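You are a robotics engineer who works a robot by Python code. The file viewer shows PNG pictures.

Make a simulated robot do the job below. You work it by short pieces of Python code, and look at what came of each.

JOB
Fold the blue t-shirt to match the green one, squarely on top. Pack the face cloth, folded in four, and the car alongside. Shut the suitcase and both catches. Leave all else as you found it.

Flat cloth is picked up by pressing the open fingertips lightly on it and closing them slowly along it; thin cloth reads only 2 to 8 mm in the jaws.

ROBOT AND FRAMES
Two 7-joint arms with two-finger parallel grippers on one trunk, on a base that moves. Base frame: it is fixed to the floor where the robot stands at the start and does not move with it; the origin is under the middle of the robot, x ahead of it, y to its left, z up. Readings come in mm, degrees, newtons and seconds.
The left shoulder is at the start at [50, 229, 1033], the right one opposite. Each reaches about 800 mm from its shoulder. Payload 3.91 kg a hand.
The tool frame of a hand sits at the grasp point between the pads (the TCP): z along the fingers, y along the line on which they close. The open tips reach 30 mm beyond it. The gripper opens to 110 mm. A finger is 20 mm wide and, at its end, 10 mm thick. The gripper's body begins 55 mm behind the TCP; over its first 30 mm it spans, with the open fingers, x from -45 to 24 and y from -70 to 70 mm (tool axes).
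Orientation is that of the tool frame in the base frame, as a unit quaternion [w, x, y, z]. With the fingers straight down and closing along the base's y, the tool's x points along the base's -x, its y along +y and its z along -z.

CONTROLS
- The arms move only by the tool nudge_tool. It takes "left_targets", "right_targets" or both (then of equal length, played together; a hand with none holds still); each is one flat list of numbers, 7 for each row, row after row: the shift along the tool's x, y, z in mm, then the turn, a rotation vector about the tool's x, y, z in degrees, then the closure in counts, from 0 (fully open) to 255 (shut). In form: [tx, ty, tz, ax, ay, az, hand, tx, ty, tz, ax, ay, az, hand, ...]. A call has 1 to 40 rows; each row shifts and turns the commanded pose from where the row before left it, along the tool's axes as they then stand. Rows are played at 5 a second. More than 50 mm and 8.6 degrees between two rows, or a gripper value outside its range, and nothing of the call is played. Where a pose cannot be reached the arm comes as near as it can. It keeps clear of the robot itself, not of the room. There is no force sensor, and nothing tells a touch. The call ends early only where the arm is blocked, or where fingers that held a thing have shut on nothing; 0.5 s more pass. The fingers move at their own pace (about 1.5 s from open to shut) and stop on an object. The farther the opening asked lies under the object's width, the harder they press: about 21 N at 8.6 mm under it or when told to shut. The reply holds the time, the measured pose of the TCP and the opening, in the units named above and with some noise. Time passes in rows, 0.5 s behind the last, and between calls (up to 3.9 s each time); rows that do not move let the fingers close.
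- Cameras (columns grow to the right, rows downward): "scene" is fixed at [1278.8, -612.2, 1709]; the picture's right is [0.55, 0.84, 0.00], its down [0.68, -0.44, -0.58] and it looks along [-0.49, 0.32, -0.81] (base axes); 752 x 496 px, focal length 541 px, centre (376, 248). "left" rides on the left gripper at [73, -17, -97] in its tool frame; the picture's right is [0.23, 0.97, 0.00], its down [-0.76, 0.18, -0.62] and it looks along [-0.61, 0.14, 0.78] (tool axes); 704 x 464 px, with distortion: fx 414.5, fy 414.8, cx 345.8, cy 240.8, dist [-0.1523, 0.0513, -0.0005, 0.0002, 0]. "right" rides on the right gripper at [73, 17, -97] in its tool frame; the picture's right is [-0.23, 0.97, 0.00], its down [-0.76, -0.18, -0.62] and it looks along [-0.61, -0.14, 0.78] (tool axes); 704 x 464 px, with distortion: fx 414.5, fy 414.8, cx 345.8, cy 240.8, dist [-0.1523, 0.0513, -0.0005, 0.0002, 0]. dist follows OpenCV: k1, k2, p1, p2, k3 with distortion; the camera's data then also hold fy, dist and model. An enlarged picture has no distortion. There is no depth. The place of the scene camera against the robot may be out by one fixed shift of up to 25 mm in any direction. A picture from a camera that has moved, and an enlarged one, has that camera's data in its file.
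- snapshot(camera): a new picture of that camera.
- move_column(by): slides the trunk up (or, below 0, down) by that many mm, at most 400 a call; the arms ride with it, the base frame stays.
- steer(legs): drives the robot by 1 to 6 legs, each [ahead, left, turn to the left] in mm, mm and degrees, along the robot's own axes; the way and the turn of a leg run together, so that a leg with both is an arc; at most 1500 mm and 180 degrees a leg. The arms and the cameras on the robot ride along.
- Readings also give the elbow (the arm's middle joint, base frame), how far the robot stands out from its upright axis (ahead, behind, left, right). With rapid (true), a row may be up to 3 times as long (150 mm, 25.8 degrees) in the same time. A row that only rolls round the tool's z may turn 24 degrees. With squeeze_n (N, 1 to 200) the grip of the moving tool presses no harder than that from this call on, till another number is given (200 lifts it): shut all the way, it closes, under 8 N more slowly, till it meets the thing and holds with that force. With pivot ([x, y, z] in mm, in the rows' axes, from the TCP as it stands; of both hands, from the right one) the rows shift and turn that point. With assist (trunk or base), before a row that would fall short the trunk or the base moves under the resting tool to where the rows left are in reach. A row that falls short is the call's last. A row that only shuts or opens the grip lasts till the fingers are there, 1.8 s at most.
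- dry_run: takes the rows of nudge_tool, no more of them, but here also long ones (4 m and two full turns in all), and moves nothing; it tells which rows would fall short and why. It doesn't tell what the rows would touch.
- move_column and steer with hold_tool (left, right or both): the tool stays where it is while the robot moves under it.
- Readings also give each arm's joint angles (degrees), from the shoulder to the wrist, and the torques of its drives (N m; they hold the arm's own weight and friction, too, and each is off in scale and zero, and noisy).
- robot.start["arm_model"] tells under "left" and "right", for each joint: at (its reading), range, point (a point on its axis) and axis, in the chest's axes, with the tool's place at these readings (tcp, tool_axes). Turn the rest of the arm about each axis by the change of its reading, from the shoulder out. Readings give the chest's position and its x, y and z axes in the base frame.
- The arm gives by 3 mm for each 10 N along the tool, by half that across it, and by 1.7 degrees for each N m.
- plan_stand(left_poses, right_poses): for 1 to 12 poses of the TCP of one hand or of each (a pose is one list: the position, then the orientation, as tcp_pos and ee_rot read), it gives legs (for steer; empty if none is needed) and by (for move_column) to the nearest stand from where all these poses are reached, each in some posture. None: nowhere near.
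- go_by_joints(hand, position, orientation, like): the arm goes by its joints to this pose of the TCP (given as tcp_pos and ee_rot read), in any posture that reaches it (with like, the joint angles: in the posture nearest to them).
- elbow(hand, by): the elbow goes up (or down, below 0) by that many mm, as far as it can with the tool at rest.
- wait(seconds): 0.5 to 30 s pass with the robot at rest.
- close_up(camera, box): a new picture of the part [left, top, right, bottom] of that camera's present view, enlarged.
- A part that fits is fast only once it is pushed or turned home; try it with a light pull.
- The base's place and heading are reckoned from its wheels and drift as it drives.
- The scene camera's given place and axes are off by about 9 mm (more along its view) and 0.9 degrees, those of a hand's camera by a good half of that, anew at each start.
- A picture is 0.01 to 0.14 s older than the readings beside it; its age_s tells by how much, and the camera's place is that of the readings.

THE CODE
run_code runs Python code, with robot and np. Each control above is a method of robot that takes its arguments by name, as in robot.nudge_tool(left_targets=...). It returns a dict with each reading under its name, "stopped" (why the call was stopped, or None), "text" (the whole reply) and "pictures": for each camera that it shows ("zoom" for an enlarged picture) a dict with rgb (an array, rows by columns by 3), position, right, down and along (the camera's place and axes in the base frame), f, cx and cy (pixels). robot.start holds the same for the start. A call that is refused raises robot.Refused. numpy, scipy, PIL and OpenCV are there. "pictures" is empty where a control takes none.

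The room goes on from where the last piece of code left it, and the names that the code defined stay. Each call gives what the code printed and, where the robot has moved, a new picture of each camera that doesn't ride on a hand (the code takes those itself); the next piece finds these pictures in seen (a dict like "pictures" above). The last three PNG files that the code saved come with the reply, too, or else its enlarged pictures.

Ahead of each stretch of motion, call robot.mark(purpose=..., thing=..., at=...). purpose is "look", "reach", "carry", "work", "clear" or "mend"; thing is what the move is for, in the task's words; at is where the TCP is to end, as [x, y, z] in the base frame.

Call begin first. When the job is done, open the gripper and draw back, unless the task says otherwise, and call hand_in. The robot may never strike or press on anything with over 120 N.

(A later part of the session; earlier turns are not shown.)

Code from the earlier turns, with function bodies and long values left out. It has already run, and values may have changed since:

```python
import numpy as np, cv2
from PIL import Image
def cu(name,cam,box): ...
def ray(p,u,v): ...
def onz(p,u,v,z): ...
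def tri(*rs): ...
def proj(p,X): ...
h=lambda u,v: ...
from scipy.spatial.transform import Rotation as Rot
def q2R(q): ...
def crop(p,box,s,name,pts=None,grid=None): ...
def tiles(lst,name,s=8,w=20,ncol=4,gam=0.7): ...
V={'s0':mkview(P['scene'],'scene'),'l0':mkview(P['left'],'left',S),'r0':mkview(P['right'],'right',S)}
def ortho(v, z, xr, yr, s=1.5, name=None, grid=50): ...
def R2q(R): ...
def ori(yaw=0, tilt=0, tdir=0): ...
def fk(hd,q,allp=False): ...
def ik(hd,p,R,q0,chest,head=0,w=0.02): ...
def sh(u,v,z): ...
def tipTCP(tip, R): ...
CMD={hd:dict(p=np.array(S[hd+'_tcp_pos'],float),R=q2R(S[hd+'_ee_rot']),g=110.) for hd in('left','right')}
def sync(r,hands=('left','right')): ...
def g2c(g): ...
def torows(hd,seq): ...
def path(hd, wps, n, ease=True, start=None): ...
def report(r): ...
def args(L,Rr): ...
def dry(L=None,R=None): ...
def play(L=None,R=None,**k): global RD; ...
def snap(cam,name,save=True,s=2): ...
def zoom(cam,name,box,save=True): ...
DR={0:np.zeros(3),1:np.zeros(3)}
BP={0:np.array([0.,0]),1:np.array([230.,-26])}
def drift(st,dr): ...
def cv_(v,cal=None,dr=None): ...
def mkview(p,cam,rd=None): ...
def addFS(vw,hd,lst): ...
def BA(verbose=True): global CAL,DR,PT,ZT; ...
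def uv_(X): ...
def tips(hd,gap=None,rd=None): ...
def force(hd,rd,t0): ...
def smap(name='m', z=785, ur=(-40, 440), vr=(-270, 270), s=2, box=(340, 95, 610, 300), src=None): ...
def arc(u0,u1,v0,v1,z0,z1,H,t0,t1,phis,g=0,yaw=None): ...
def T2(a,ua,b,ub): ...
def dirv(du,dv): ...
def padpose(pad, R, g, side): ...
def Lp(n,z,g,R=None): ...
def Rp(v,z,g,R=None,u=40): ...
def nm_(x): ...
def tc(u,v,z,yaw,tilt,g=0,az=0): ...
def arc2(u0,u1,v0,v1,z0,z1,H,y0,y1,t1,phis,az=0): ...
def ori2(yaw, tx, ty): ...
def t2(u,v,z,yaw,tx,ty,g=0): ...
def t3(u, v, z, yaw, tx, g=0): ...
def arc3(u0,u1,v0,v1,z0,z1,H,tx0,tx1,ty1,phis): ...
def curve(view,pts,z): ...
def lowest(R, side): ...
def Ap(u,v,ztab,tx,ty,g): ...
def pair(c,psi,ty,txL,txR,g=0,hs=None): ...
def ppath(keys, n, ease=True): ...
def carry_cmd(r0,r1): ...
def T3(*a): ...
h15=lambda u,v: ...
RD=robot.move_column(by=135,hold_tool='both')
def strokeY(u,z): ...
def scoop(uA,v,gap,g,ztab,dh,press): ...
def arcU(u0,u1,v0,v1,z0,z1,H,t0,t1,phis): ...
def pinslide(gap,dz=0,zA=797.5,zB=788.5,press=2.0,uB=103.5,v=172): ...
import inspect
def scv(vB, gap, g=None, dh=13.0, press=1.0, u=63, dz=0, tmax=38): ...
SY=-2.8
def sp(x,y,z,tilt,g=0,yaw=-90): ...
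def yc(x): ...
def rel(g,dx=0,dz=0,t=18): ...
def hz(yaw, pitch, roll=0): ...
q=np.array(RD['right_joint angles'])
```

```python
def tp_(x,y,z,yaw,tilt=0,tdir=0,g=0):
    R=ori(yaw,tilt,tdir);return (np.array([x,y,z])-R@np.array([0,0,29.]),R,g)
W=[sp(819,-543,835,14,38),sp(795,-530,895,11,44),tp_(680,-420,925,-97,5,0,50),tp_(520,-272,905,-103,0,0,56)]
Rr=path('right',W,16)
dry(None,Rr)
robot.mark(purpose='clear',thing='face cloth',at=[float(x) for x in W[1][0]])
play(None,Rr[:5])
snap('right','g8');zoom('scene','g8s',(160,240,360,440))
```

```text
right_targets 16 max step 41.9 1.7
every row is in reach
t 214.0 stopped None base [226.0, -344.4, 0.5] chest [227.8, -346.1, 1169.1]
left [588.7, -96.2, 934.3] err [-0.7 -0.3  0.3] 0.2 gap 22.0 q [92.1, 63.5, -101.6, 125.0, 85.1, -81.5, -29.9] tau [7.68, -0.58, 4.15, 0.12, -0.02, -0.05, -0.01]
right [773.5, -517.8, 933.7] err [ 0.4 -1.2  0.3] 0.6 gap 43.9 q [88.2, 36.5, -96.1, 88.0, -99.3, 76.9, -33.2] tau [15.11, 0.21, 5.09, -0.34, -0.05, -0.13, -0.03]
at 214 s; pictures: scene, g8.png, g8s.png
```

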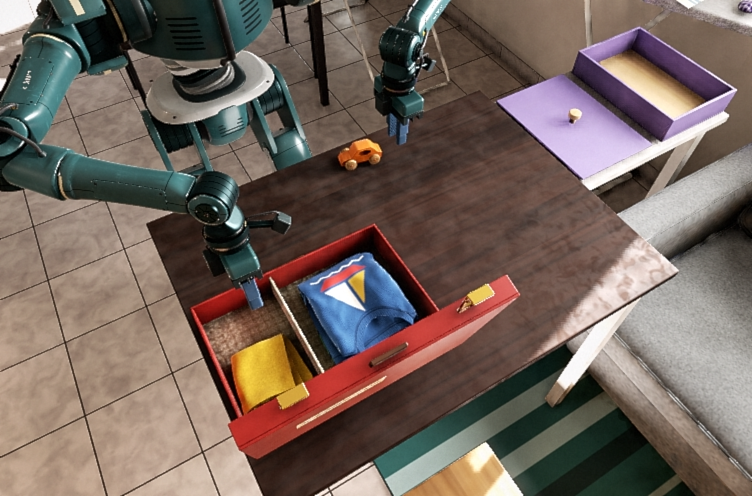

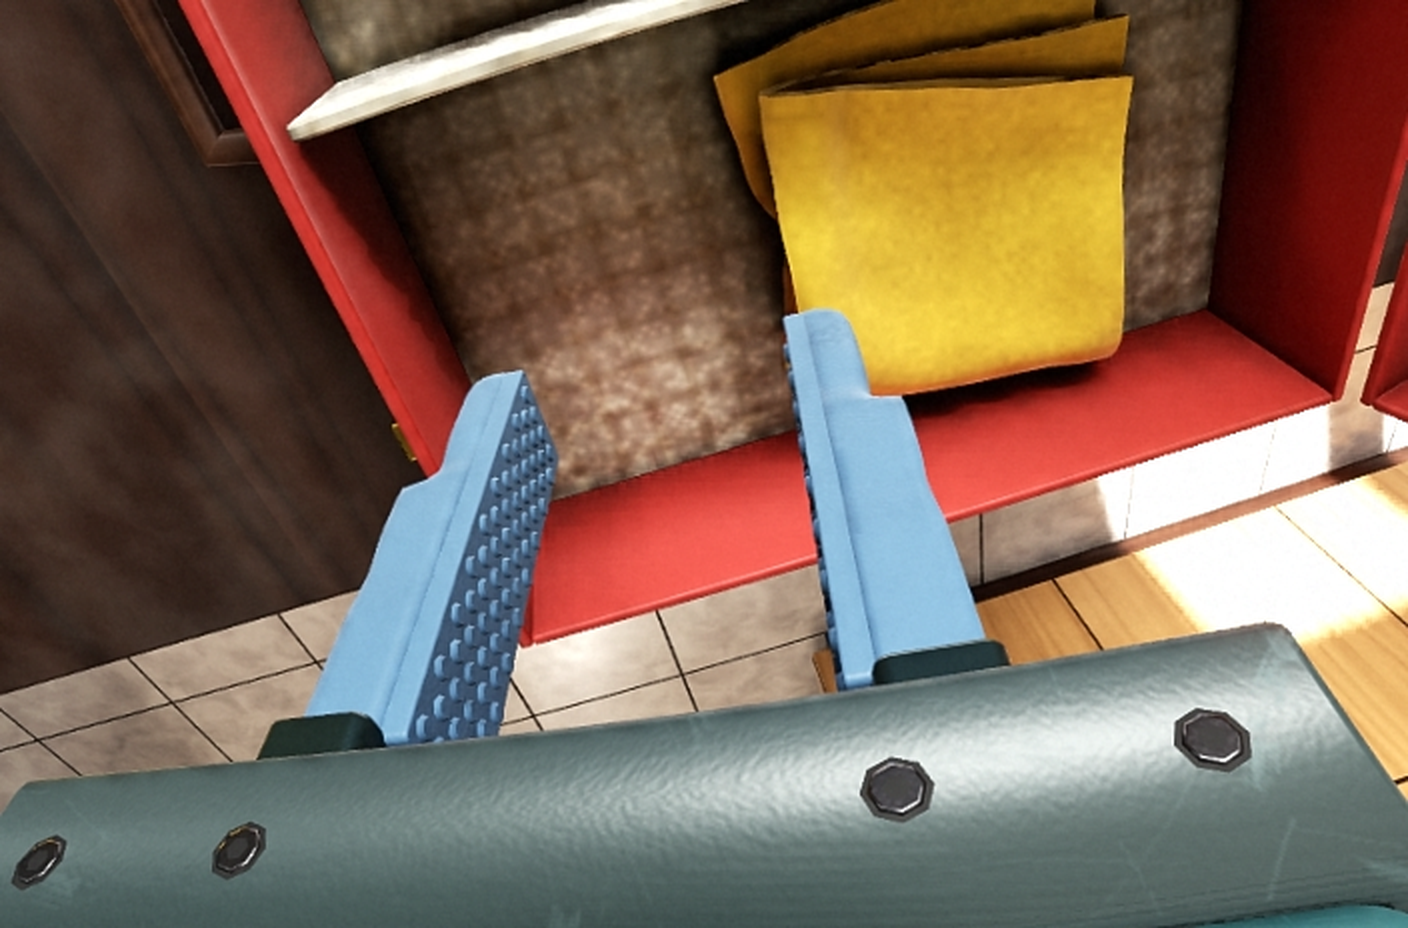

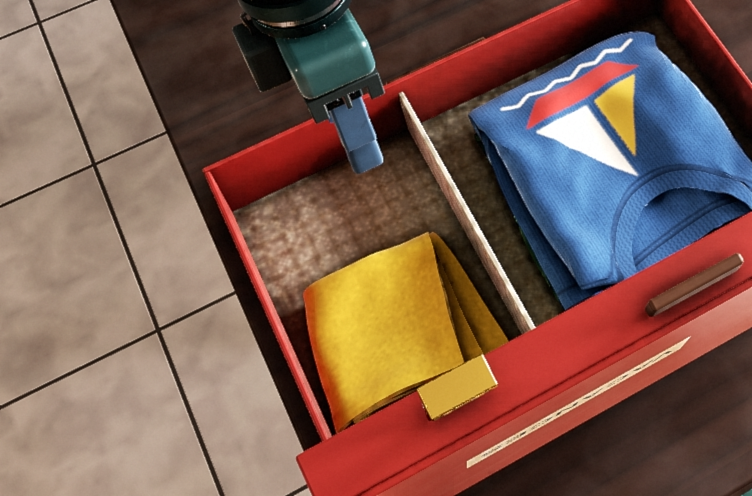

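```python
zoom('scene','cl_s',(225,325,315,420))
zoom('right','cl_h',(330,0,600,215))
for nm,a_,b_ in (('up near',(430,233),(762,95)),('l4 far',(463,365),(1132,77)),):
    print(nm,T3('g8s',a_,'g8',h(*b_)))
w=cv_(V['g8'])
for p,z in (((714,77),790),((1128,16),795),((1093,0),790),((1118,350),803),((775,212),790),((880,2),790)):
    print(p,onz(w,*h(*p),z))
ortho(V['g8'],797,(790,980),(-640,-460),s=5,name='o1.png',grid=20)
```

```text
up near (array([ 820.4, -497.7,  815.4]), [0.3, 0.3])
l4 far (array([ 922.3, -523.1,  813.4]), [1.3, 1.3])
(714, 77) [ 813.4 -494.8  790. ]
(1128, 16) [ 933.6 -510.6  795. ]
(1093, 0) [ 925.7 -504.7  790. ]
(1118, 350) [ 925.3 -617.2  803. ]
(775, 212) [ 820.7 -537.5  790. ]
(880, 2) [ 862.7 -489.   790. ]
at 214 s; pictures: cl_s.png, cl_h.png, o1.png
```

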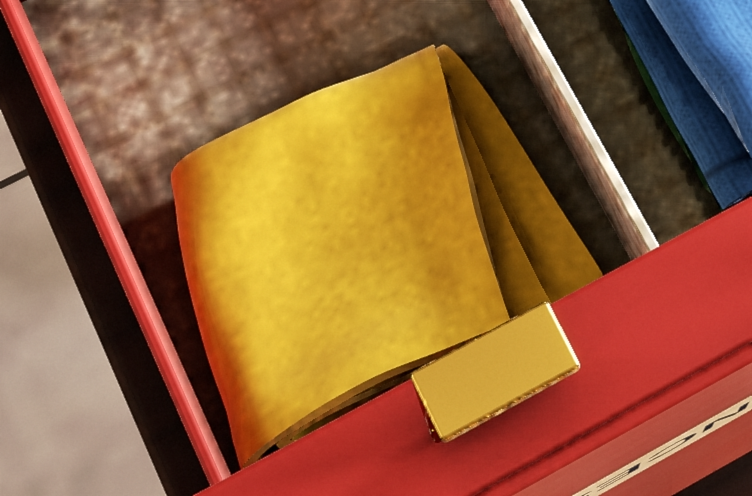

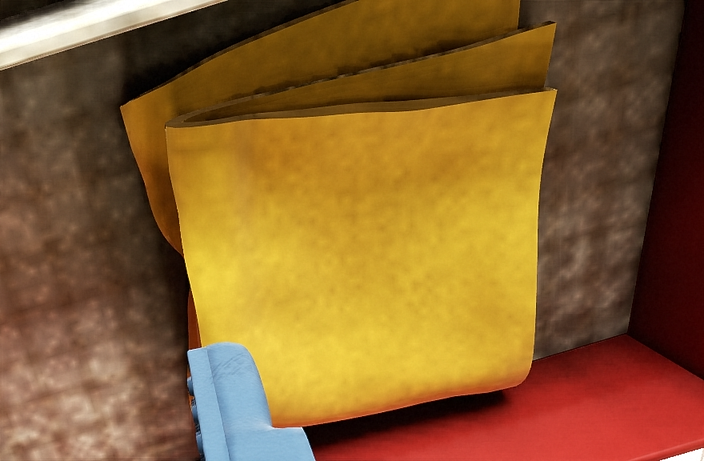

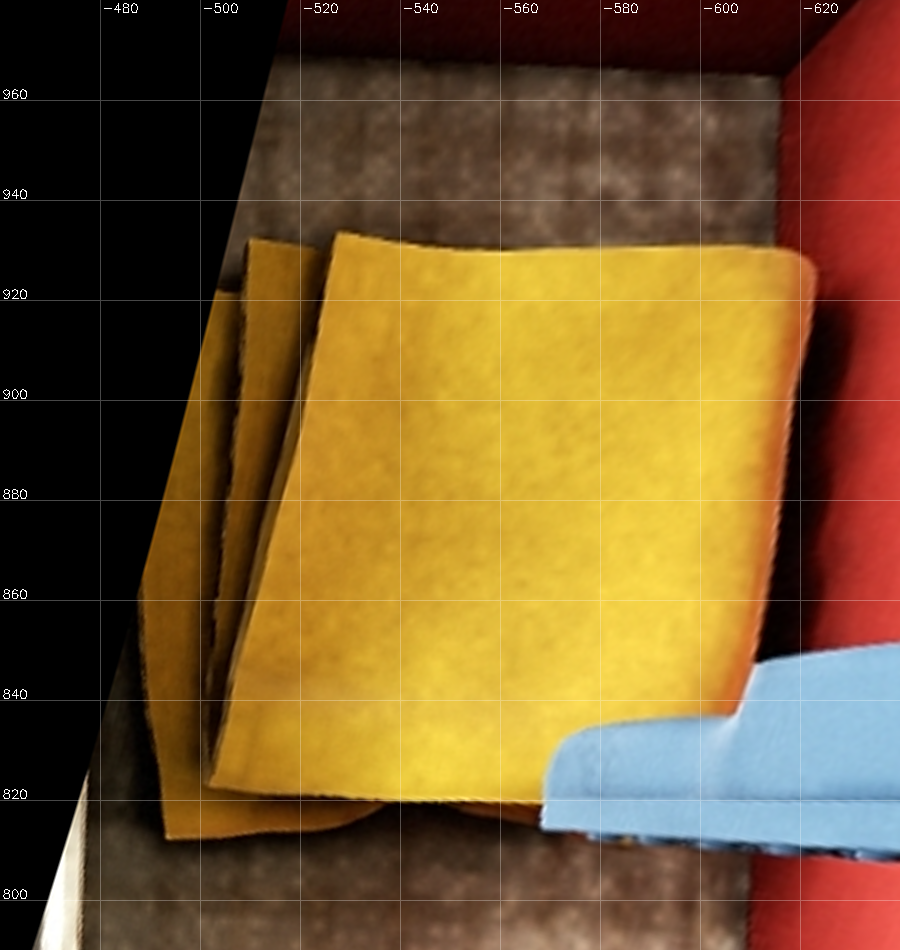

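```python
for nm,a_,b_ in (('top near',(607,148),(762,95)),('l4 far',(1237,101),(1132,77)),('bot near',(523,111),(714,77)),('floor corner',(1273,417),(1207,311)),('nose far',(1188,500),(1118,350))):
    print(nm,T3('g7',h(*a_),'g8',h(*b_)))
print(T3('g4',h(1022,349),'g8',h(1207,311),'g6',h(1128,390),'g7',h(1273,417)))
print(T3('g4',h(1112,381),'g8',h(1333,398),'g6',h(1326,513)))
print(T3('g6',h(1077,93),'g8',h(1132,77),'g7',h(1237,101)))
print(T3('g8s',(403,93),'g8',h(291,131)))
print(T3('g8s',(205,171),'g8',h(524,645)))
print(T3('cl_s',(436,46),'cl_h',(167,126)),T3('cl_s',(441,46),'cl_h',(121,106)),T3('cl_s',(510,316),'cl_h',(556,90)))
```

```text
top near (array([ 824.7, -503.5,  792.8]), [0.6, 0.6])
l4 far (array([ 920.3, -520.9,  817. ]), [0.3, 0.3])
bot near (array([ 814.6, -496.6,  781.1]), [0.0, 0.0])
floor corner (array([ 972.3, -624.3,  788. ]), [0.3, 0.3])
nose far (array([ 917.4, -605.9,  817.2]), [1.2, 1.2])
(array([ 974.9, -626.9,  785.2]), [1.1, 0.5, 1.1, 0.5])
(array([ 970.8, -623. ,  853.6]), [1.2, 0.9, 0.7])
(array([ 914.5, -517.7,  827.1]), [3.7, 0.8, 3.0])
(array([ 719.7, -464.9,  845.2]), [0.2, 0.2])
(array([ 707.6, -616.2,  851.5]), [1.0, 1.0])
(array([ 820.1, -497.9,  815.7]), [0.4, 0.4]) (array([ 812.2, -494.1,  798.5]), [1.0, 1.0]) (array([ 921.1, -521.7,  816. ]), [0.7, 0.7])
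at 214 s; pictures: none, as the robot has not moved
```

```python
robot.mark(purpose='reach',thing='car',at=[495.,-123.,830.])
W=[tp_(680,-420,925,-97,5,0,50),tp_(515,-272,900,-103,0,0,56)]
Rr=path('right',W,10)
dry(None,Rr)
play(None,Rr)
r0=RD
RD=robot.steer(legs=[[7,130,0]]);report(RD) if 0 else None
carry_cmd(r0,RD)
print(RD['stopped'],RD['robot x, y, heading'],RD['right_tcp_pos'],RD['left_tcp_pos'],CMD['right']['p'],CMD['left']['p'])
STAND=3;DR[3]=np.zeros(3);BP[3]=np.array(RD['robot x, y, heading'][:2])
print(DR,BP)
snap('right','c0');zoom('scene','c0s',(320,100,400,180))
```

```text
right_targets 10 max step 44.4 1.8
every row is in reach
t 216.6 stopped None base [226.0, -344.5, 0.5] chest [227.7, -346.1, 1167.7]
left [588.7, -96.3, 934.3] err [-0.7 -0.4  0.3] 0.2 gap 22.0 q [92.6, 63.5, -102.0, 125.0, 85.4, -81.4, -29.9] tau [7.6, -0.25, 4.24, 0.08, -0.03, -0.06, -0.02]
right [513.9, -273.3, 930.0] err [-1.1 -1.3  1. ] 0.5 gap 56.9 q [87.1, 2.1, -96.6, 109.8, -95.4, 84.6, 31.3] tau [11.6, 0.48, 5.1, 0.4, 0.04, -0.15, -0.04]
None [232.2, -213.0, 0.5] [520.2, -142.7, 930.1] [594.8, 34.5, 934.5] [ 521.3 -141.4  929.1] [595.5  34.9 934.2]
{2: array([0., 0., 0.]), 1: array([-2. , -0.6, -0.1]), 0: array([ 0.7, -0.3, -0.2]), 3: array([0., 0., 0.])} {0: array([0., 0.]), 1: array([230., -26.]), 2: array([ 226. , -344.4]), 3: array([ 232.2, -213. ])}
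at 218 s; pictures: scene, c0.png, c0s.png
```

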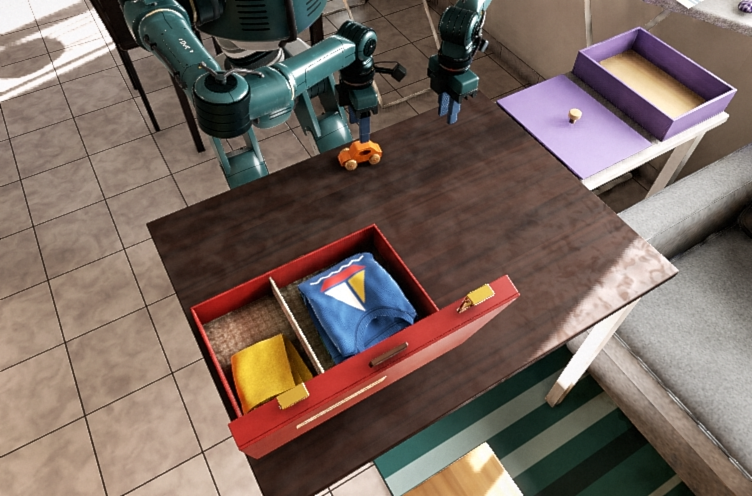

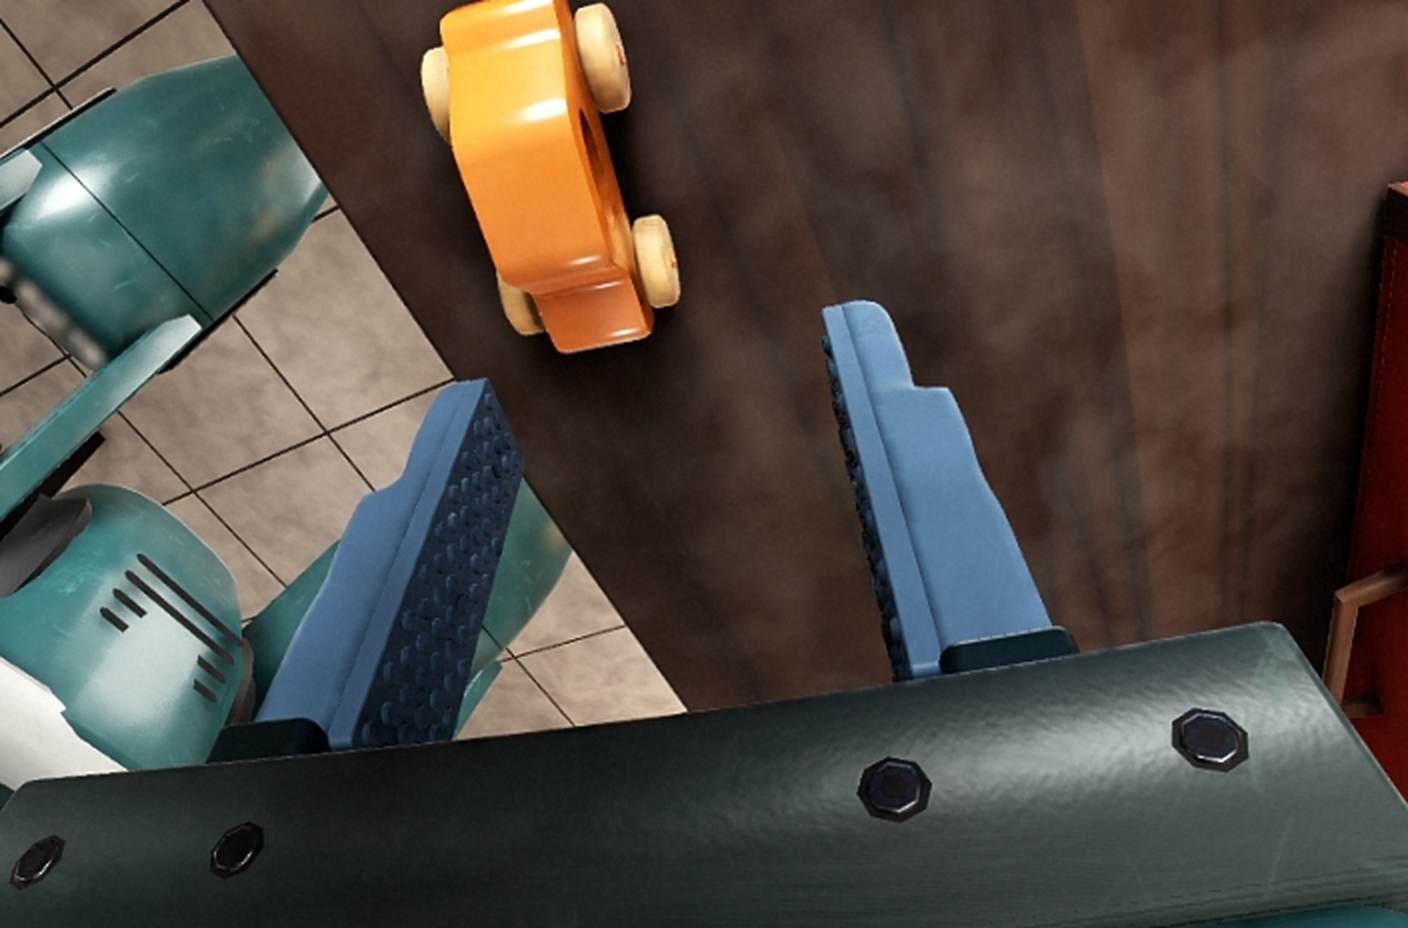

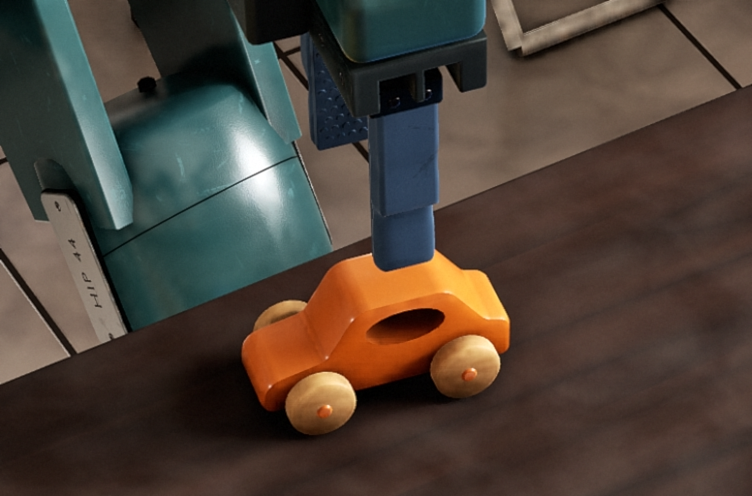

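```python
w=cv_(V['c0'])
A_=onz(w,*h(675,263),795);B_=onz(w,*h(623,59),795);print(A_,B_)
print(T3('c0s',(325,410),'c0',h(675,263)),T3('c0s',(470,374),'c0',h(623,59)))
for p in ((497,270),(608,240),(452,140),(568,118)): print(onz(w,*h(*p),828.5))
d=(B_-A_)[:2];d/=np.linalg.norm(d);n=np.array([d[1],-d[0]])
cc=(A_+B_)[:2]/2-24.3*n+3*d;yaw=np.degrees(np.arctan2(d[1],d[0]))-180;print(cc,yaw)
```

```text
[ 508.3 -161.6  795. ] [ 521.2 -105.2  795. ]
(array([ 508.2, -162.3,  791.7]), [0.6, 0.6]) (array([ 520.7, -105.5,  790. ]), [0.4, 0.4])
[ 474.4 -131.3  828.5]
[ 503.3 -136.7  828.5]
[482.6 -99.  828.5]
[ 509.2 -106.9  828.5]
[ 491.7 -125.1] -102.86131677323938
at 218 s; pictures: none, as the robot has not moved
```

```python
G=tp_(491.8,-125.0,807,-103,0,0,52)
Rr=path('right',[tp_(494,-127,855,-103,0,0,54),G],7)
robot.mark(purpose='reach',thing='car',at=[float(x) for x in G[0]])
play(None,Rr)
snap('right','c1');zoom('scene','c1s',(320,110,400,190))
```

```text
t 220.4 stopped None base [232.2, -212.7, 0.5] chest [233.6, -214.6, 1167.9]
left [594.8, 35.3, 934.5] err [-0.7  0.4  0.3] 0.2 gap 22.0 q [92.6, 63.5, -102.0, 125.0, 85.4, -81.4, -29.9] tau [7.59, -0.5, 4.08, 0.03, -0.03, -0.02, -0.02]
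right [491.2, -125.5, 837.0] err [-0.6 -0.5  1. ] 0.5 gap 53.6 q [77.8, -3.4, -107.3, 105.1, -106.7, 77.5, 35.4] tau [11.11, -0.44, 4.46, 2.35, -0.15, -0.15, 0.06]
at 220 s; pictures: scene, c1.png, c1s.png
```

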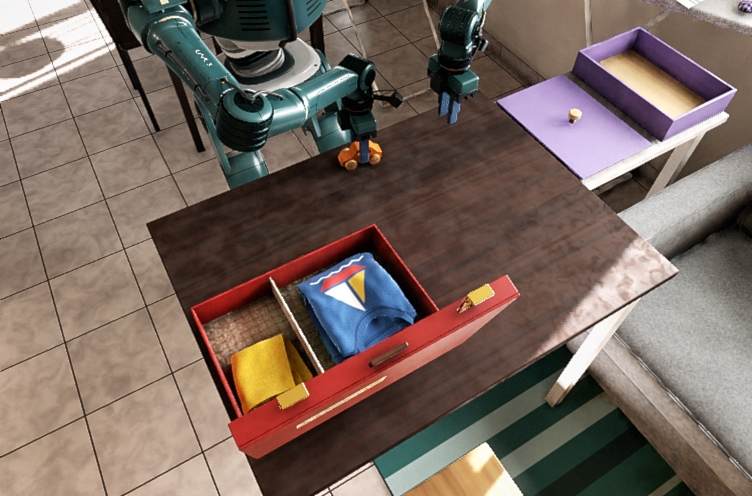

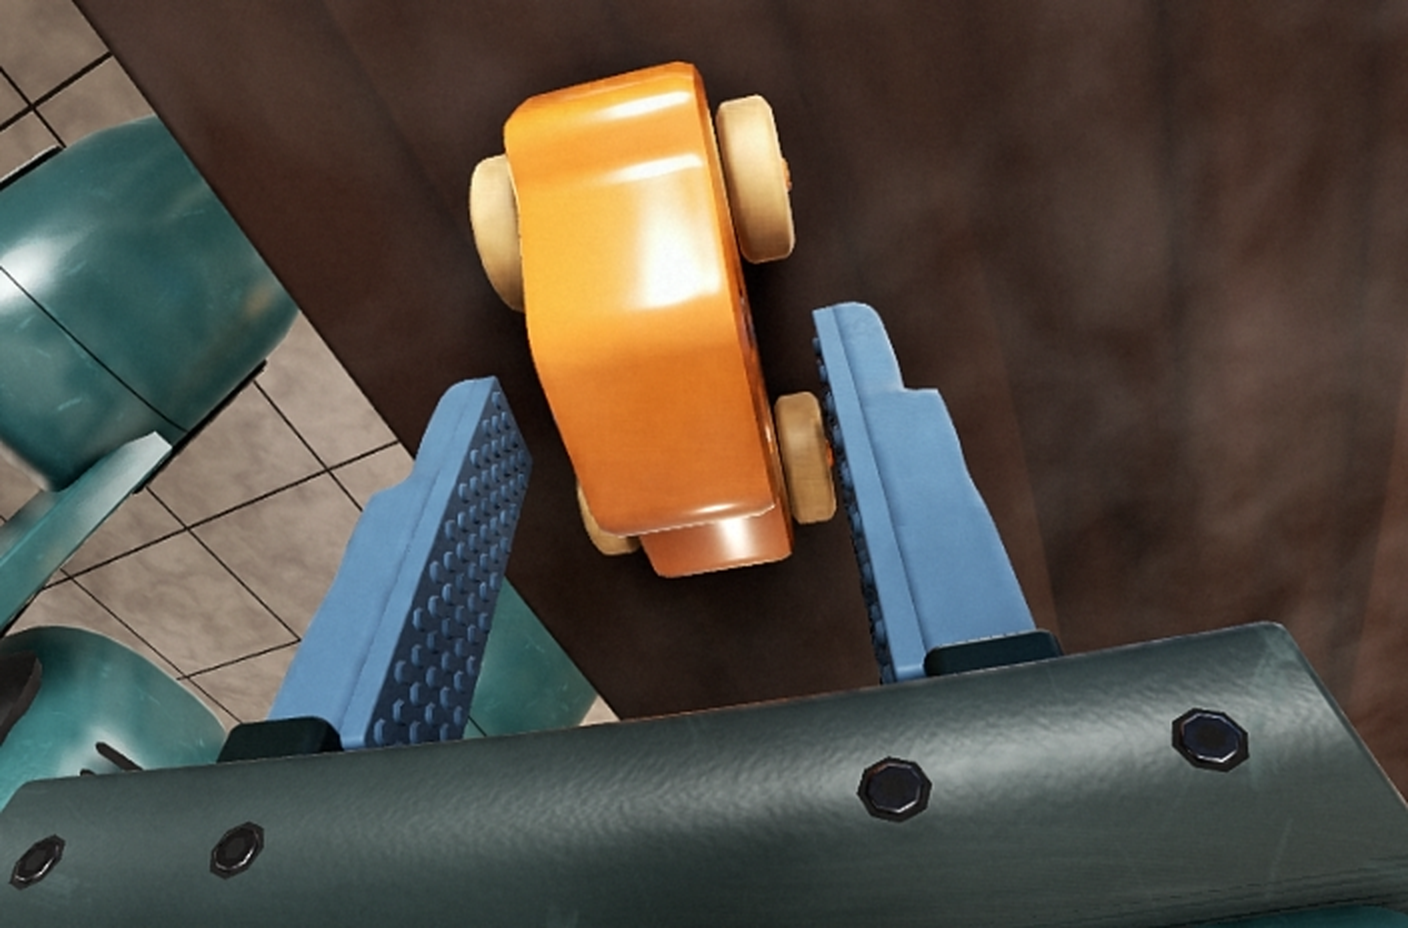

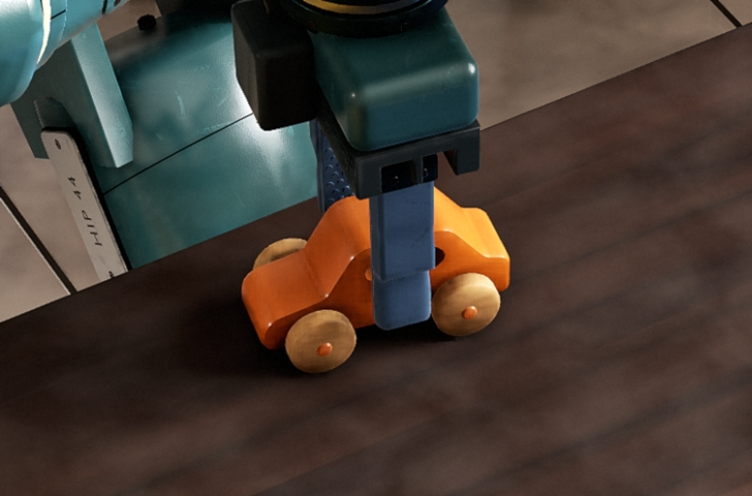

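```python
play(None,[(G[0],G[1],0)],squeeze_n=14)
print('gap',RD['right_finger_gap'])
if 22<RD['right_finger_gap']<34:
    W=[tp_(497,-133,850,-103,0,0,0),tp_(560,-250,905,-100,0,0,0),tp_(710,-470,915,-95,0,0,0),tp_(757,-532,885,-92.8,0,0,0),tp_(760,-535,845,-92.8,0,0,0)]
    Rr=path('right',W,20)
    robot.mark(purpose='carry',thing='car',at=[760.,-535.,841.])
    dry(None,Rr)
    play(None,Rr)
snap('right','c2');zoom('scene','c2s',(160,240,360,440))
```

```text
t 221.7 stopped None base [232.2, -212.7, 0.5] chest [233.6, -214.6, 1167.8]
left [594.8, 35.3, 934.5] err [-0.7  0.4  0.3] 0.2 gap 22.0 q [92.6, 63.5, -102.0, 125.0, 85.4, -81.4, -29.9] tau [7.6, -0.75, 4.13, 0.1, -0.01, -0.04, -0.04]
right [491.1, -125.6, 836.9] err [-0.7 -0.6  0.9] 0.5 gap 30.2 q [77.8, -3.3, -107.3, 105.2, -106.7, 77.5, 35.4] tau [11.0, -0.5, 4.63, 1.74, -0.01, -0.09, 0.0]
gap 30.2
right_targets 20 max step 37.0 0.8
every row is in reach
t 226.1 stopped None base [232.2, -212.7, 0.5] chest [233.6, -214.9, 1170.1]
left [594.8, 35.2, 934.4] err [-0.7  0.3  0.2] 0.1 gap 22.0 q [92.4, 63.5, -102.2, 124.9, 85.1, -81.1, -29.9] tau [7.95, -0.58, 4.14, -0.02, -0.01, -0.03, -0.01]
right [761.9, -534.3, 874.2] err [1.9 0.7 0.2] 0.6 gap 30.2 q [83.5, 49.8, -99.6, 79.2, -91.4, 74.7, -57.3] tau [15.36, 1.34, 4.59, 0.56, -0.11, -0.09, 0.12]
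at 226 s; pictures: scene, c2.png, c2s.png
```

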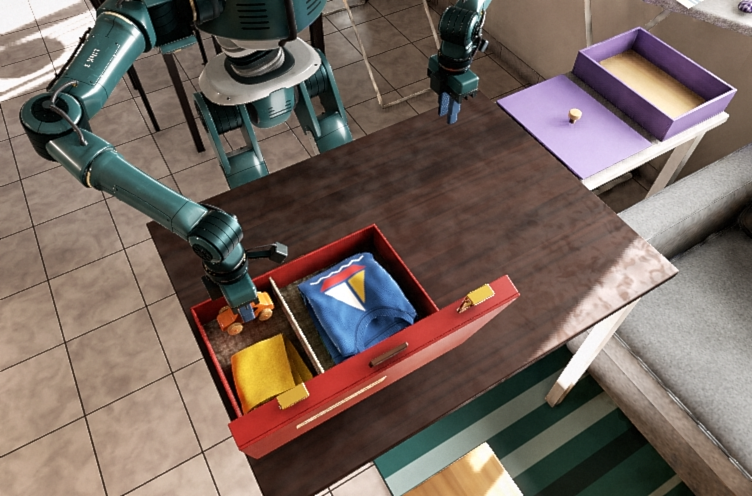

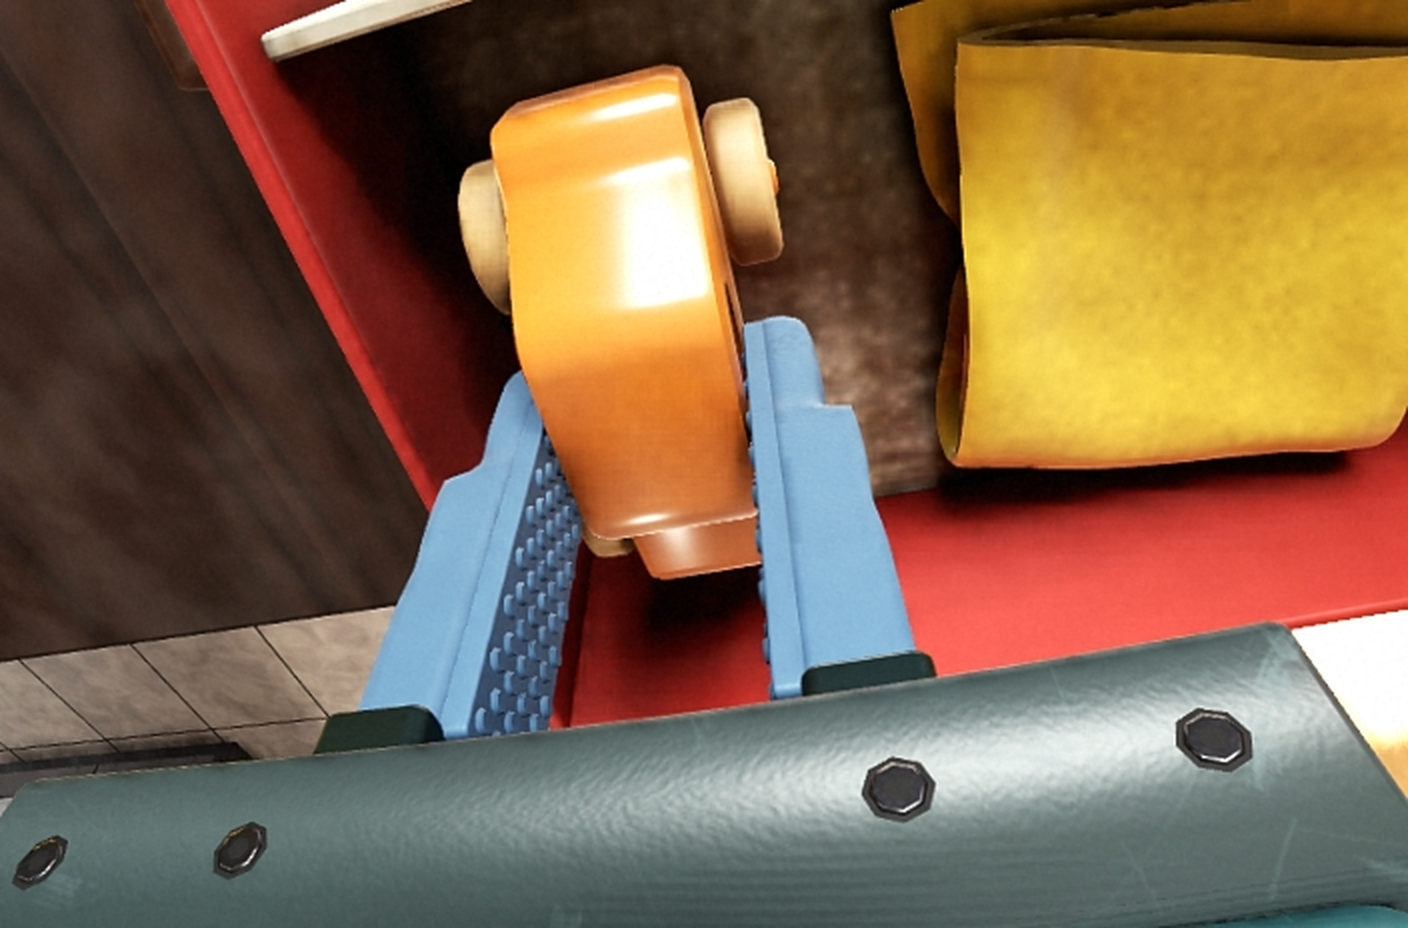

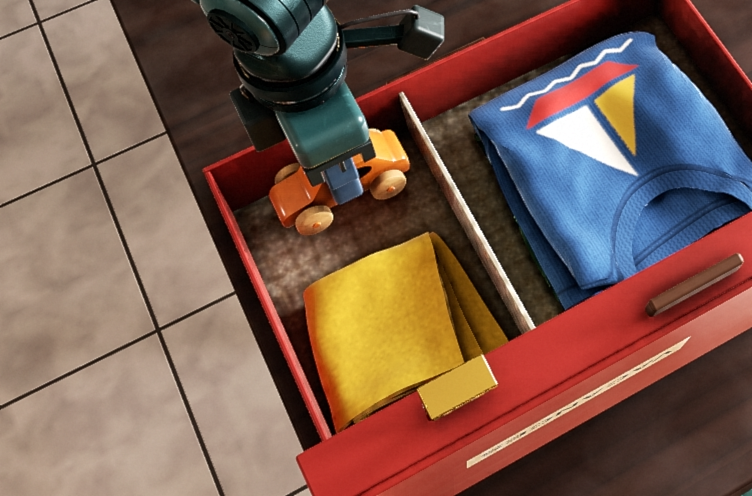

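```python
tq0=np.array(RD['right_joint torques'])
print(T3('c2s',(403,93),'c2',h(265,45)), onz(cv_(V['c2']),*h(265,45),845.2))
G2=tp_(758.5,-535,811.5,-92.8,0,0,0)
play(None,path('right',[G2],5))
print(force('right',RD,tq0))
v=zoom('right','c3',(380,0,620,300),save=False);Image.fromarray((np.clip(v['rgb']/255.,0,1)**0.6*255).astype(np.uint8)).resize((v['rgb'].shape[1]*2,v['rgb'].shape[0]*2),Image.LANCZOS).save('c3.png')
zoom('scene','c3s',(195,275,295,365))
```

```text
(array([ 724.7, -465.4,  851.5]), [1.0, 1.0]) [ 722.3 -464.8  845.2]
t 227.4 stopped None base [232.2, -212.7, 0.5] chest [232.8, -214.4, 1170.5]
left [594.3, 35.4, 934.8] err [-1.2  0.5  0.6] 0.2 gap 22.0 q [92.4, 63.5, -102.2, 124.9, 85.1, -81.1, -29.9] tau [7.41, -0.64, 4.08, -0.01, -0.08, 0.02, -0.03]
right [760.9, -533.6, 843.9] err [2.4 1.4 3.4] 0.7 gap 30.2 q [80.1, 48.5, -100.1, 77.1, -92.5, 71.1, -57.7] tau [12.31, 0.44, 3.8, -0.42, 0.07, -0.31, -0.03]
[-3.8 -0.6  8.3]
at 227 s; pictures: scene, c3.png, c3s.png
```

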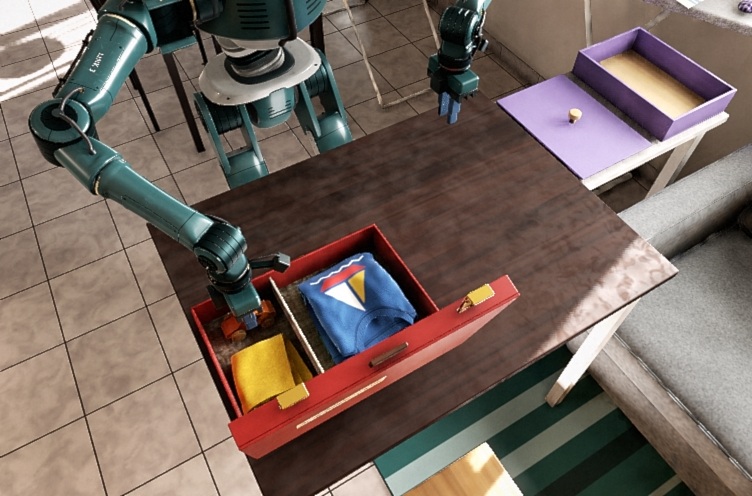

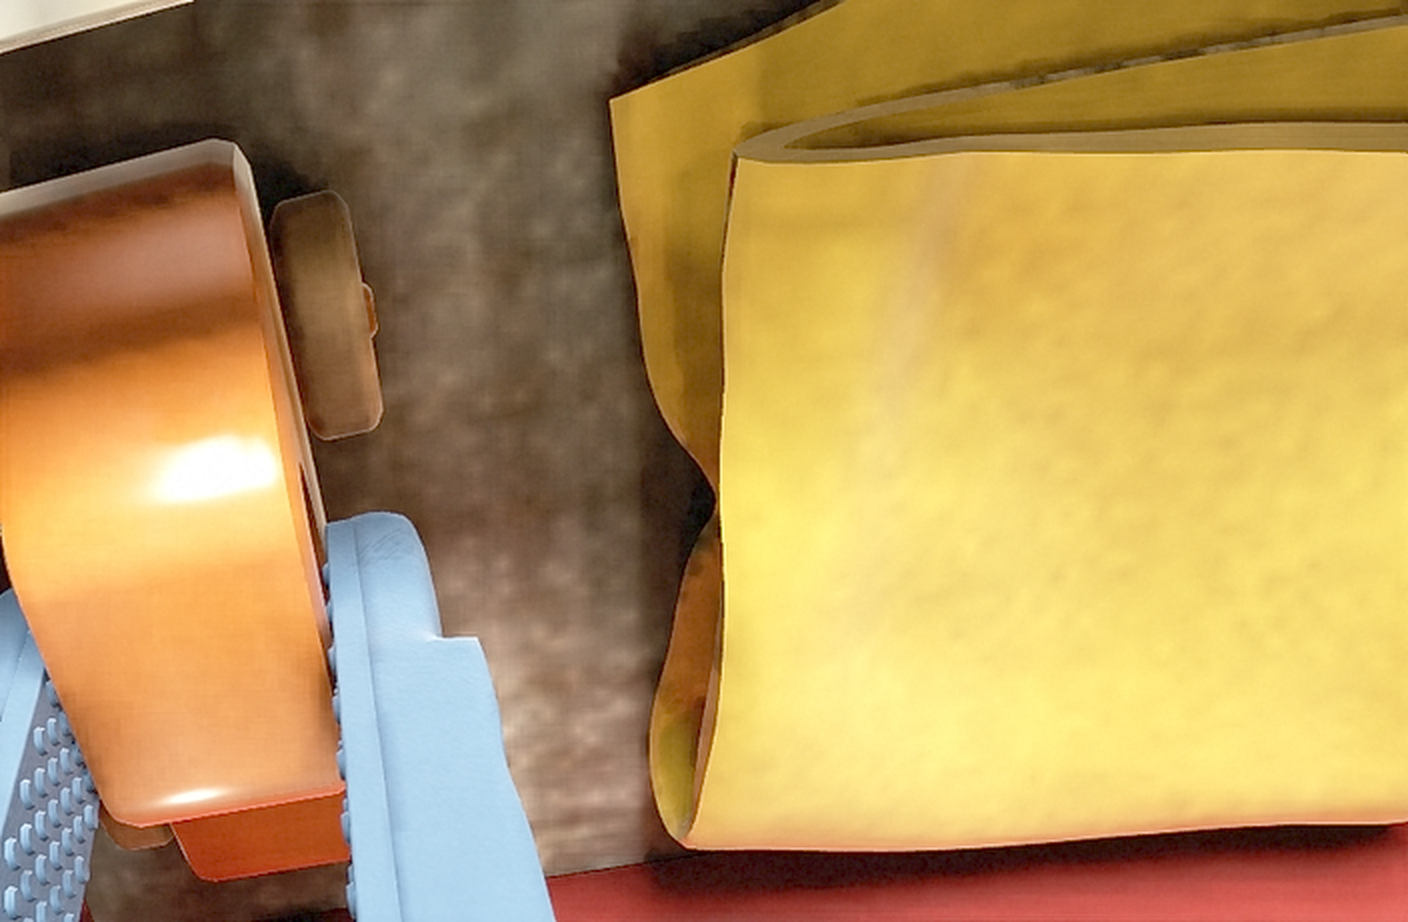

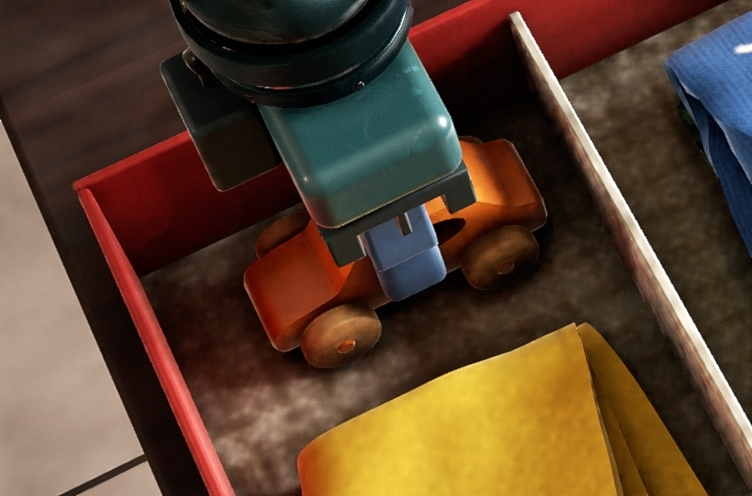

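```python
print('lid hinge corner',T3('g5',h(815,460),'g6',h(1362,517),'g8',h(1364,402),'g4',h(1120,383)))
print('base back corner',T3('g5',h(790,460),'g6',h(1332,514),'g8',h(1338,399),'g4',h(1112,381)))
print('lid inner corner',T3('g5',h(870,406),'g8',h(1408,388),'g4',h(1140,358)))
ex=np.array([np.cos(np.radians(SY)),np.sin(np.radians(SY)),0]);ey=np.array([-ex[1],ex[0],0]);ez=np.array([0,0,1.])
def hand_R(phi,roll=180,yaw=0):
    # fingers along the case's +x, pitched down by phi; closing along the case's y
    return Rot.from_euler('z',SY+yaw,degrees=True).as_matrix()@ori(roll,90-phi,0)
H=np.array([984.,-432,857])
def lidpt(th,r,d,y=0):
    a=np.radians(th);return H+r*(-np.cos(a)*ex+np.sin(a)*ez)+d*(np.sin(a)*ex+np.cos(a)*ez)+y*ey
print(lidpt(106,279,20),lidpt(0,279,20))
ch=np.array(RD['chest position'])
for roll,q0 in ((180,[100,17,-125,41,-154,17,99]),(180,[90,17,-60,41,-10,-17,-90]),(0,[100,17,-125,41,-154,17,-81])):
  for phe in (20,45):
    q=np.array(q0,float);print('roll',roll,phe)
    for th in (106,95,80,60,40,20,0):
        ph=14+(phe-14)*(106-th)/106;R=hand_R(ph,roll);p=lidpt(th,279,20)-R@np.array([0,0,19.])
        o=ik('right',p,R,q,ch,.5);q=o[0];print(th,o)
```

```text
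lid hinge corner (array([ 983.6, -630.5,  853.1]), [1.1, 1.2, 0.3, 1.0])
base back corner (array([ 976.7, -627.4,  850.6]), [1.3, 0.8, 1.3, 0.5])
lid inner corner (array([1014.3, -635.9,  843.7]), [2.7, 5.7, 3.1])
[1080.  -436.7 1119.7] [ 705.3 -418.4  877. ]
roll 180 20
106 (array([ 100.7,   12.9, -128.2,   35.7, -132.7,   18.8,   82.5]), 0.0, 0.0, array([ 587.9, -494. , 1215.2]))
95 (array([ 108.4,   24.6, -124.3,   62.6, -147.5,   31.6,   93.5]), 0.0, 0.0, array([ 563.3, -554.7, 1250.9]))
80 (array([ 114.7,   35. , -123.9,   86.9, -152.9,   44. ,   98.4]), 0.0, 0.0, array([ 530.2, -604.9, 1270.6]))
60 (array([ 117.5,   44.7, -125.1,  111.1, -159.1,   58. ,  103.8]), 0.0, 0.0, array([ 497.4, -647.5, 1267.6]))
40 (array([ 128.3,   37.2, -145. ,  126.8, -162. ,   66.9,  125.1]), 4.3, 3.0, array([ 495.8, -619.3, 1315. ]))
20 (array([ 116.9,   30.7, -145. ,  131.7, -162. ,   81.7,  133.2]), 14.6, 8.7, array([ 536.5, -589. , 1279.2]))
0 (array([ 100.5,   21.9, -145. ,  124. , -162. ,   90.3,  140.4]), 24.0, 14.1, array([ 575.7, -545.2, 1207.6]))
roll 180 45
106 (array([ 100.7,   12.9, -128.2,   35.7, -132.7,   18.8,   82.5]), 0.0, 0.0, array([ 587.9, -494. , 1215.2]))
95 (array([ 110.2,   23.4, -127.1,   61.4, -139.6,   30.1,   89.1]), 0.0, 0.0, array([ 562.9, -548.8, 1259.7]))
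80 (array([ 119.1,   32.4, -128.1,   84.4, -139. ,   40.6,   91.2]), 0.0, 0.0, array([ 528.1, -593.7, 1291.1]))
60 (array([ 125.6,   41.1, -129.9,  107.2, -138.5,   51.3,   94.9]), 0.0, 0.0, array([ 492. , -633.3, 1302.1]))
40 (array([ 125.1,   46.3, -132.3,  123.2, -141.9,   59.4,  101.3]), 0.0, 0.0, array([ 478.3, -655.2, 1288.7]))
20 (array([ 116.4,   47.2, -135.5,  130.5, -150.4,   64.2,  109.5]), 0.0, 0.0, array([ 490.9, -658.9, 1256.2]))
0 (array([ 102.8,   43.9, -137.9,  126.4, -159.3,   63.6,  116.2]), 0.0, 0.0, array([ 516.7, -646.2, 1207.7]))
roll 180 20
106 (array([  84.4,   15.6,  -71.1,   35.6,   25.2,  -29. , -130.9]), 0.0, 0.0, array([ 588.2, -505.3, 1147.3]))
95 (array([  81.4,   27.7,  -69.8,   62.6,   20.6,  -43.4, -123.8]), 0.0, 0.0, array([ 567. , -567.8, 1135.2]))
80 (array([  78.3,   38.3,  -68.8,   86.9,   18.9,  -56.3, -118. ]), 0.0, 0.0, array([ 537.2, -618.4, 1125.9]))
60 (array([  72.5,   48.6,  -68.8,  111.1,   15.3,  -68.1, -110. ]), 0.0, 0.0, array([ 497.6, -661.5, 1111.8]))
40 (array([  63.6,   55.3,  -71.9,  127.4,    5.9,  -75. , -101.1]), 0.0, 0.0, array([ 461.5, -685.6, 1090.8]))
20 (array([ 51.9,  57.6, -78.9, 132.7, -10.4, -76.9, -92. ]), 0.0, 0.0, array([ 432.9, -693. , 1060.9]))
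0 (array([ 41.6,  55. , -85.8, 124.9, -26. , -73.9, -82.4]), 0.0, 0.0, array([ 417.1, -684.2, 1026.3]))
roll 180 45
106 (array([  84.4,   15.6,  -71.1,   35.6,   25.2,  -29. , -130.9]), 0.0, 0.0, array([ 588.2, -505.3, 1147.3]))
95 (array([  83. ,   27.2,  -70.6,   61.4,   25.3,  -44.7, -126.7]), 0.0, 0.0, array([ 568.7, -565.7, 1142.4]))
80 (array([  82. ,   37.5,  -70.1,   84.4,   28.3,  -59.2, -122.9]), 0.0, 0.0, array([ 542.2, -614.4, 1141.4]))
60 (array([  79.3,   47.3,  -70.1,  107.2,   31.6,  -72.3, -116.3]), 0.0, 0.0, array([ 508.1, -656. , 1135.7]))
40 (array([  73.7,   53.9,  -72.1,  123.2,   31.2,  -79.2, -108.5]), 0.0, 0.0, array([ 478.5, -680.7, 1121. ]))
20 (array([  65. ,   57.1,  -77.1,  130.5,   25. ,  -79.8, -101.5]), 0.0, 0.0, array([ 456.4, -691. , 1096.6]))
0 (array([ 55.8,  55.9, -83.1, 126.3,  17. , -74.5, -97.1]), 0.0, 0.0, array([ 445.7, -687.1, 1065.7]))
roll 0 20
106 (array([ 100.7,   12.9, -128.2,   35.7, -132.7,   18.8,  -97.5]), 0.0, 0.0, array([ 587.9, -494. , 1215.2]))
95 (array([ 108.4,   24.6, -124.3,   62.6, -147.5,   31.6,  -86.5]), 0.0, 0.0, array([ 563.2, -554.7, 1250.9]))
80 (array([ 114.7,   35. , -123.9,   86.9, -152.9,   44. ,  -81.6]), 0.0, 0.0, array([ 530.2, -604.9, 1270.6]))
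60 (array([ 117.5,   44.7, -125.1,  111.1, -159.1,   57.9,  -76.2]), 0.0, 0.0, array([ 497.4, -647.5, 1267.6]))
40 (array([ 128.3,   37.2, -145. ,  126.8, -162. ,   66.9,  -54.9]), 4.3, 3.0, array([ 495.8, -619.3, 1315. ]))
20 (array([ 116.9,   30.7, -145. ,  131.7, -162. ,   81.7,  -46.8]), 14.6, 8.7, array([ 536.5, -589. , 1279.2]))
0 (array([ 100.5,   21.9, -145. ,  124.1, -162. ,   90.3,  -39.6]), 24.0, 14.1, array([ 575.7, -545.3, 1207.6]))
roll 0 45
106 (array([ 100.7,   12.9, -128.2,   35.7, -132.7,   18.8,  -97.5]), 0.0, 0.0, array([ 587.9, -494. , 1215.2]))
95 (array([ 110.2,   23.4, -127.1,   61.4, -139.5,   30.1,  -90.9]), 0.0, 0.0, array([ 562.9, -548.8, 1259.7]))
80 (array([ 119.1,   32.4, -128.1,   84.4, -138.9,   40.6,  -88.8]), 0.0, 0.0, array([ 528.1, -593.8, 1291.1]))
60 (array([ 125.6,   41.1, -129.9,  107.2, -138.5,   51.3,  -85.1]), 0.0, 0.0, array([ 492. , -633.4, 1302.1]))
40 (array([ 125.1,   46.3, -132.3,  123.2, -141.9,   59.4,  -78.7]), 0.0, 0.0, array([ 478.3, -655.2, 1288.7]))
20 (array([ 116.4,   47.2, -135.5,  130.5, -150.4,   64.2,  -70.5]), 0.0, 0.0, array([ 490.9, -659. , 1256.2]))
0 (array([ 102.8,   43.9, -137.9,  126.4, -159.3,   63.6,  -63.8]), 0.0, 0.0, array([ 516.7, -646.2, 1207.7]))
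at 227 s; pictures: none, as the robot has not moved
```

```python
def tR(p,R,g): return (np.array(p,float)-R@np.array([0,0,29.]),R,g)
rel0=[tp_(759.3,-535,813.5,-92.8,0,0,36),tp_(760,-535,815,-92.8,0,0,46)]
W=[tp_(760,-534,860,-93,0,0,50)+(0.14,),tp_(775,-520,935,-112,10,0,58)+(0.33,),tp_(835,-485,1040,-145,35,0,70)+(0.6,),tp_(920,-450,1120,-172,60,-2,80)+(0.84,),tR((985,-434,1146),hand_R(16),84)+(1.0,)]
Rr=path('right',W,24,start=rel0[-1])
dry(None,rel0+Rr)
q=np.array(RD['right_joint angles'])
for r_ in Rr[::3]+[Rr[-1]]:
    o=ik('right',r_[0],r_[1],q,ch,.5);q=o[0];print(r_[0],o[:3])
```

```text
right_targets 26 max step 23.8 8.0
every row is in reach
[ 760.  -535.   851.4] (array([  81. ,   48.7, -100. ,   77.5,  -92.3,   72.4,  -57.1]), 0.0, 0.0)
[ 760.  -534.2  882.7] (array([ 84.2,  50. , -99.1,  79.8, -91.3,  76. , -56.3]), 0.0, 0.0)
[ 763.9 -527.7  931. ] (array([ 88.6,  53.4, -97.1,  86.7, -93.3,  76.8, -41.7]), 0.0, 0.0)
[ 777.4 -513.   989. ] (array([ 92.8,  56. , -93.7,  93.7, -97.6,  75.2, -20.7]), 0.0, 0.0)
[ 807.4 -491.7 1047.5] (array([  95.3,   55.4,  -89.8,   97.9, -107.1,   71.2,    4.8]), 0.0, 0.0)
[ 847.8 -469.  1098.8] (array([  95. ,   52. ,  -85.9,   97.7, -120. ,   66. ,   27.8]), 0.0, 0.0)
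[ 894.5 -449.3 1134.3] (array([  92.2,   45.8,  -82.4,   92.9, -136.6,   61.7,   48.7]), 0.0, 0.0)
[ 935.2 -437.5 1149.7] (array([  89.2,   40.5,  -80.4,   85.5, -148.4,   55.3,   59.1]), 0.0, 0.0)
[ 957.2 -432.6 1154. ] (array([  87.3,   37.2,  -79.2,   80.4, -155.3,   51.8,   64.8]), 0.0, 0.0)
at 227 s; pictures: scene
```

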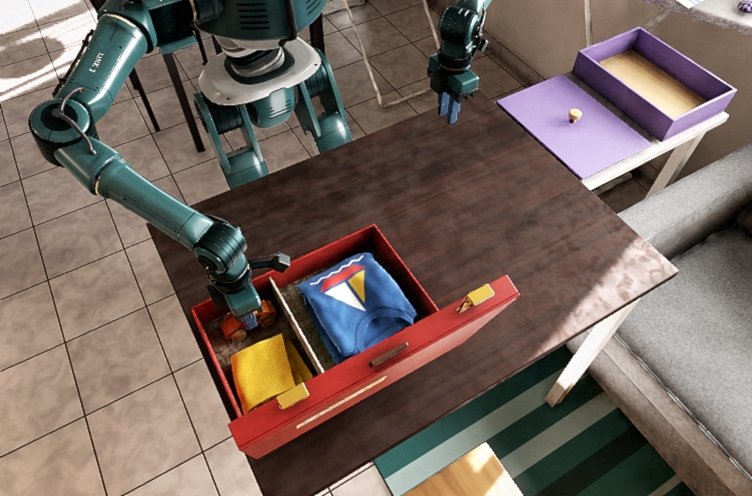

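```python
robot.mark(purpose='clear',thing='car',at=[760.,-534.,889.])
play(None,rel0+Rr[:5],squeeze_n=200)
snap('right','c4',s=1.5)
robot.mark(purpose='reach',thing='suitcase lid',at=[1055.,-437.,1127.])
play(None,Rr[5:])
snap('right','t0');zoom('scene','t0s',(170,200,530,460))
```

```text
t 229.4 stopped None base [232.2, -212.7, 0.5] chest [233.5, -214.6, 1170.1]
left [594.8, 35.3, 934.5] err [-0.7  0.4  0.3] 0.2 gap 22.0 q [92.4, 63.5, -102.2, 124.9, 85.1, -81.1, -29.9] tau [7.72, -0.53, 4.28, 0.15, -0.02, -0.04, -0.02]
right [762.2, -532.3, 898.0] err [2.  1.2 1.4] 0.6 gap 52.2 q [85.2, 51.2, -97.8, 81.6, -91.5, 76.7, -53.8] tau [13.76, 0.63, 4.63, -0.08, 0.09, -0.07, -0.07]
t 233.7 stopped None base [232.2, -212.7, 0.5] chest [233.6, -214.6, 1167.9]
left [594.8, 35.2, 934.4] err [-0.7  0.3  0.2] 0.1 gap 22.0 q [92.6, 63.5, -102.0, 125.0, 85.4, -81.4, -29.9] tau [7.95, -0.2, 4.29, 0.08, 0.0, -0.07, -0.05]
right [956.9, -430.6, 1155.8] err [-0.3  2.   1.8] 0.5 gap 83.2 q [90.9, 37.7, -84.1, 80.9, -153.9, 50.9, 67.7] tau [17.53, 0.73, 5.35, 0.55, -1.08, -0.28, 0.11]
at 234 s; pictures: scene, c4.png, t0.png, t0s.png
```

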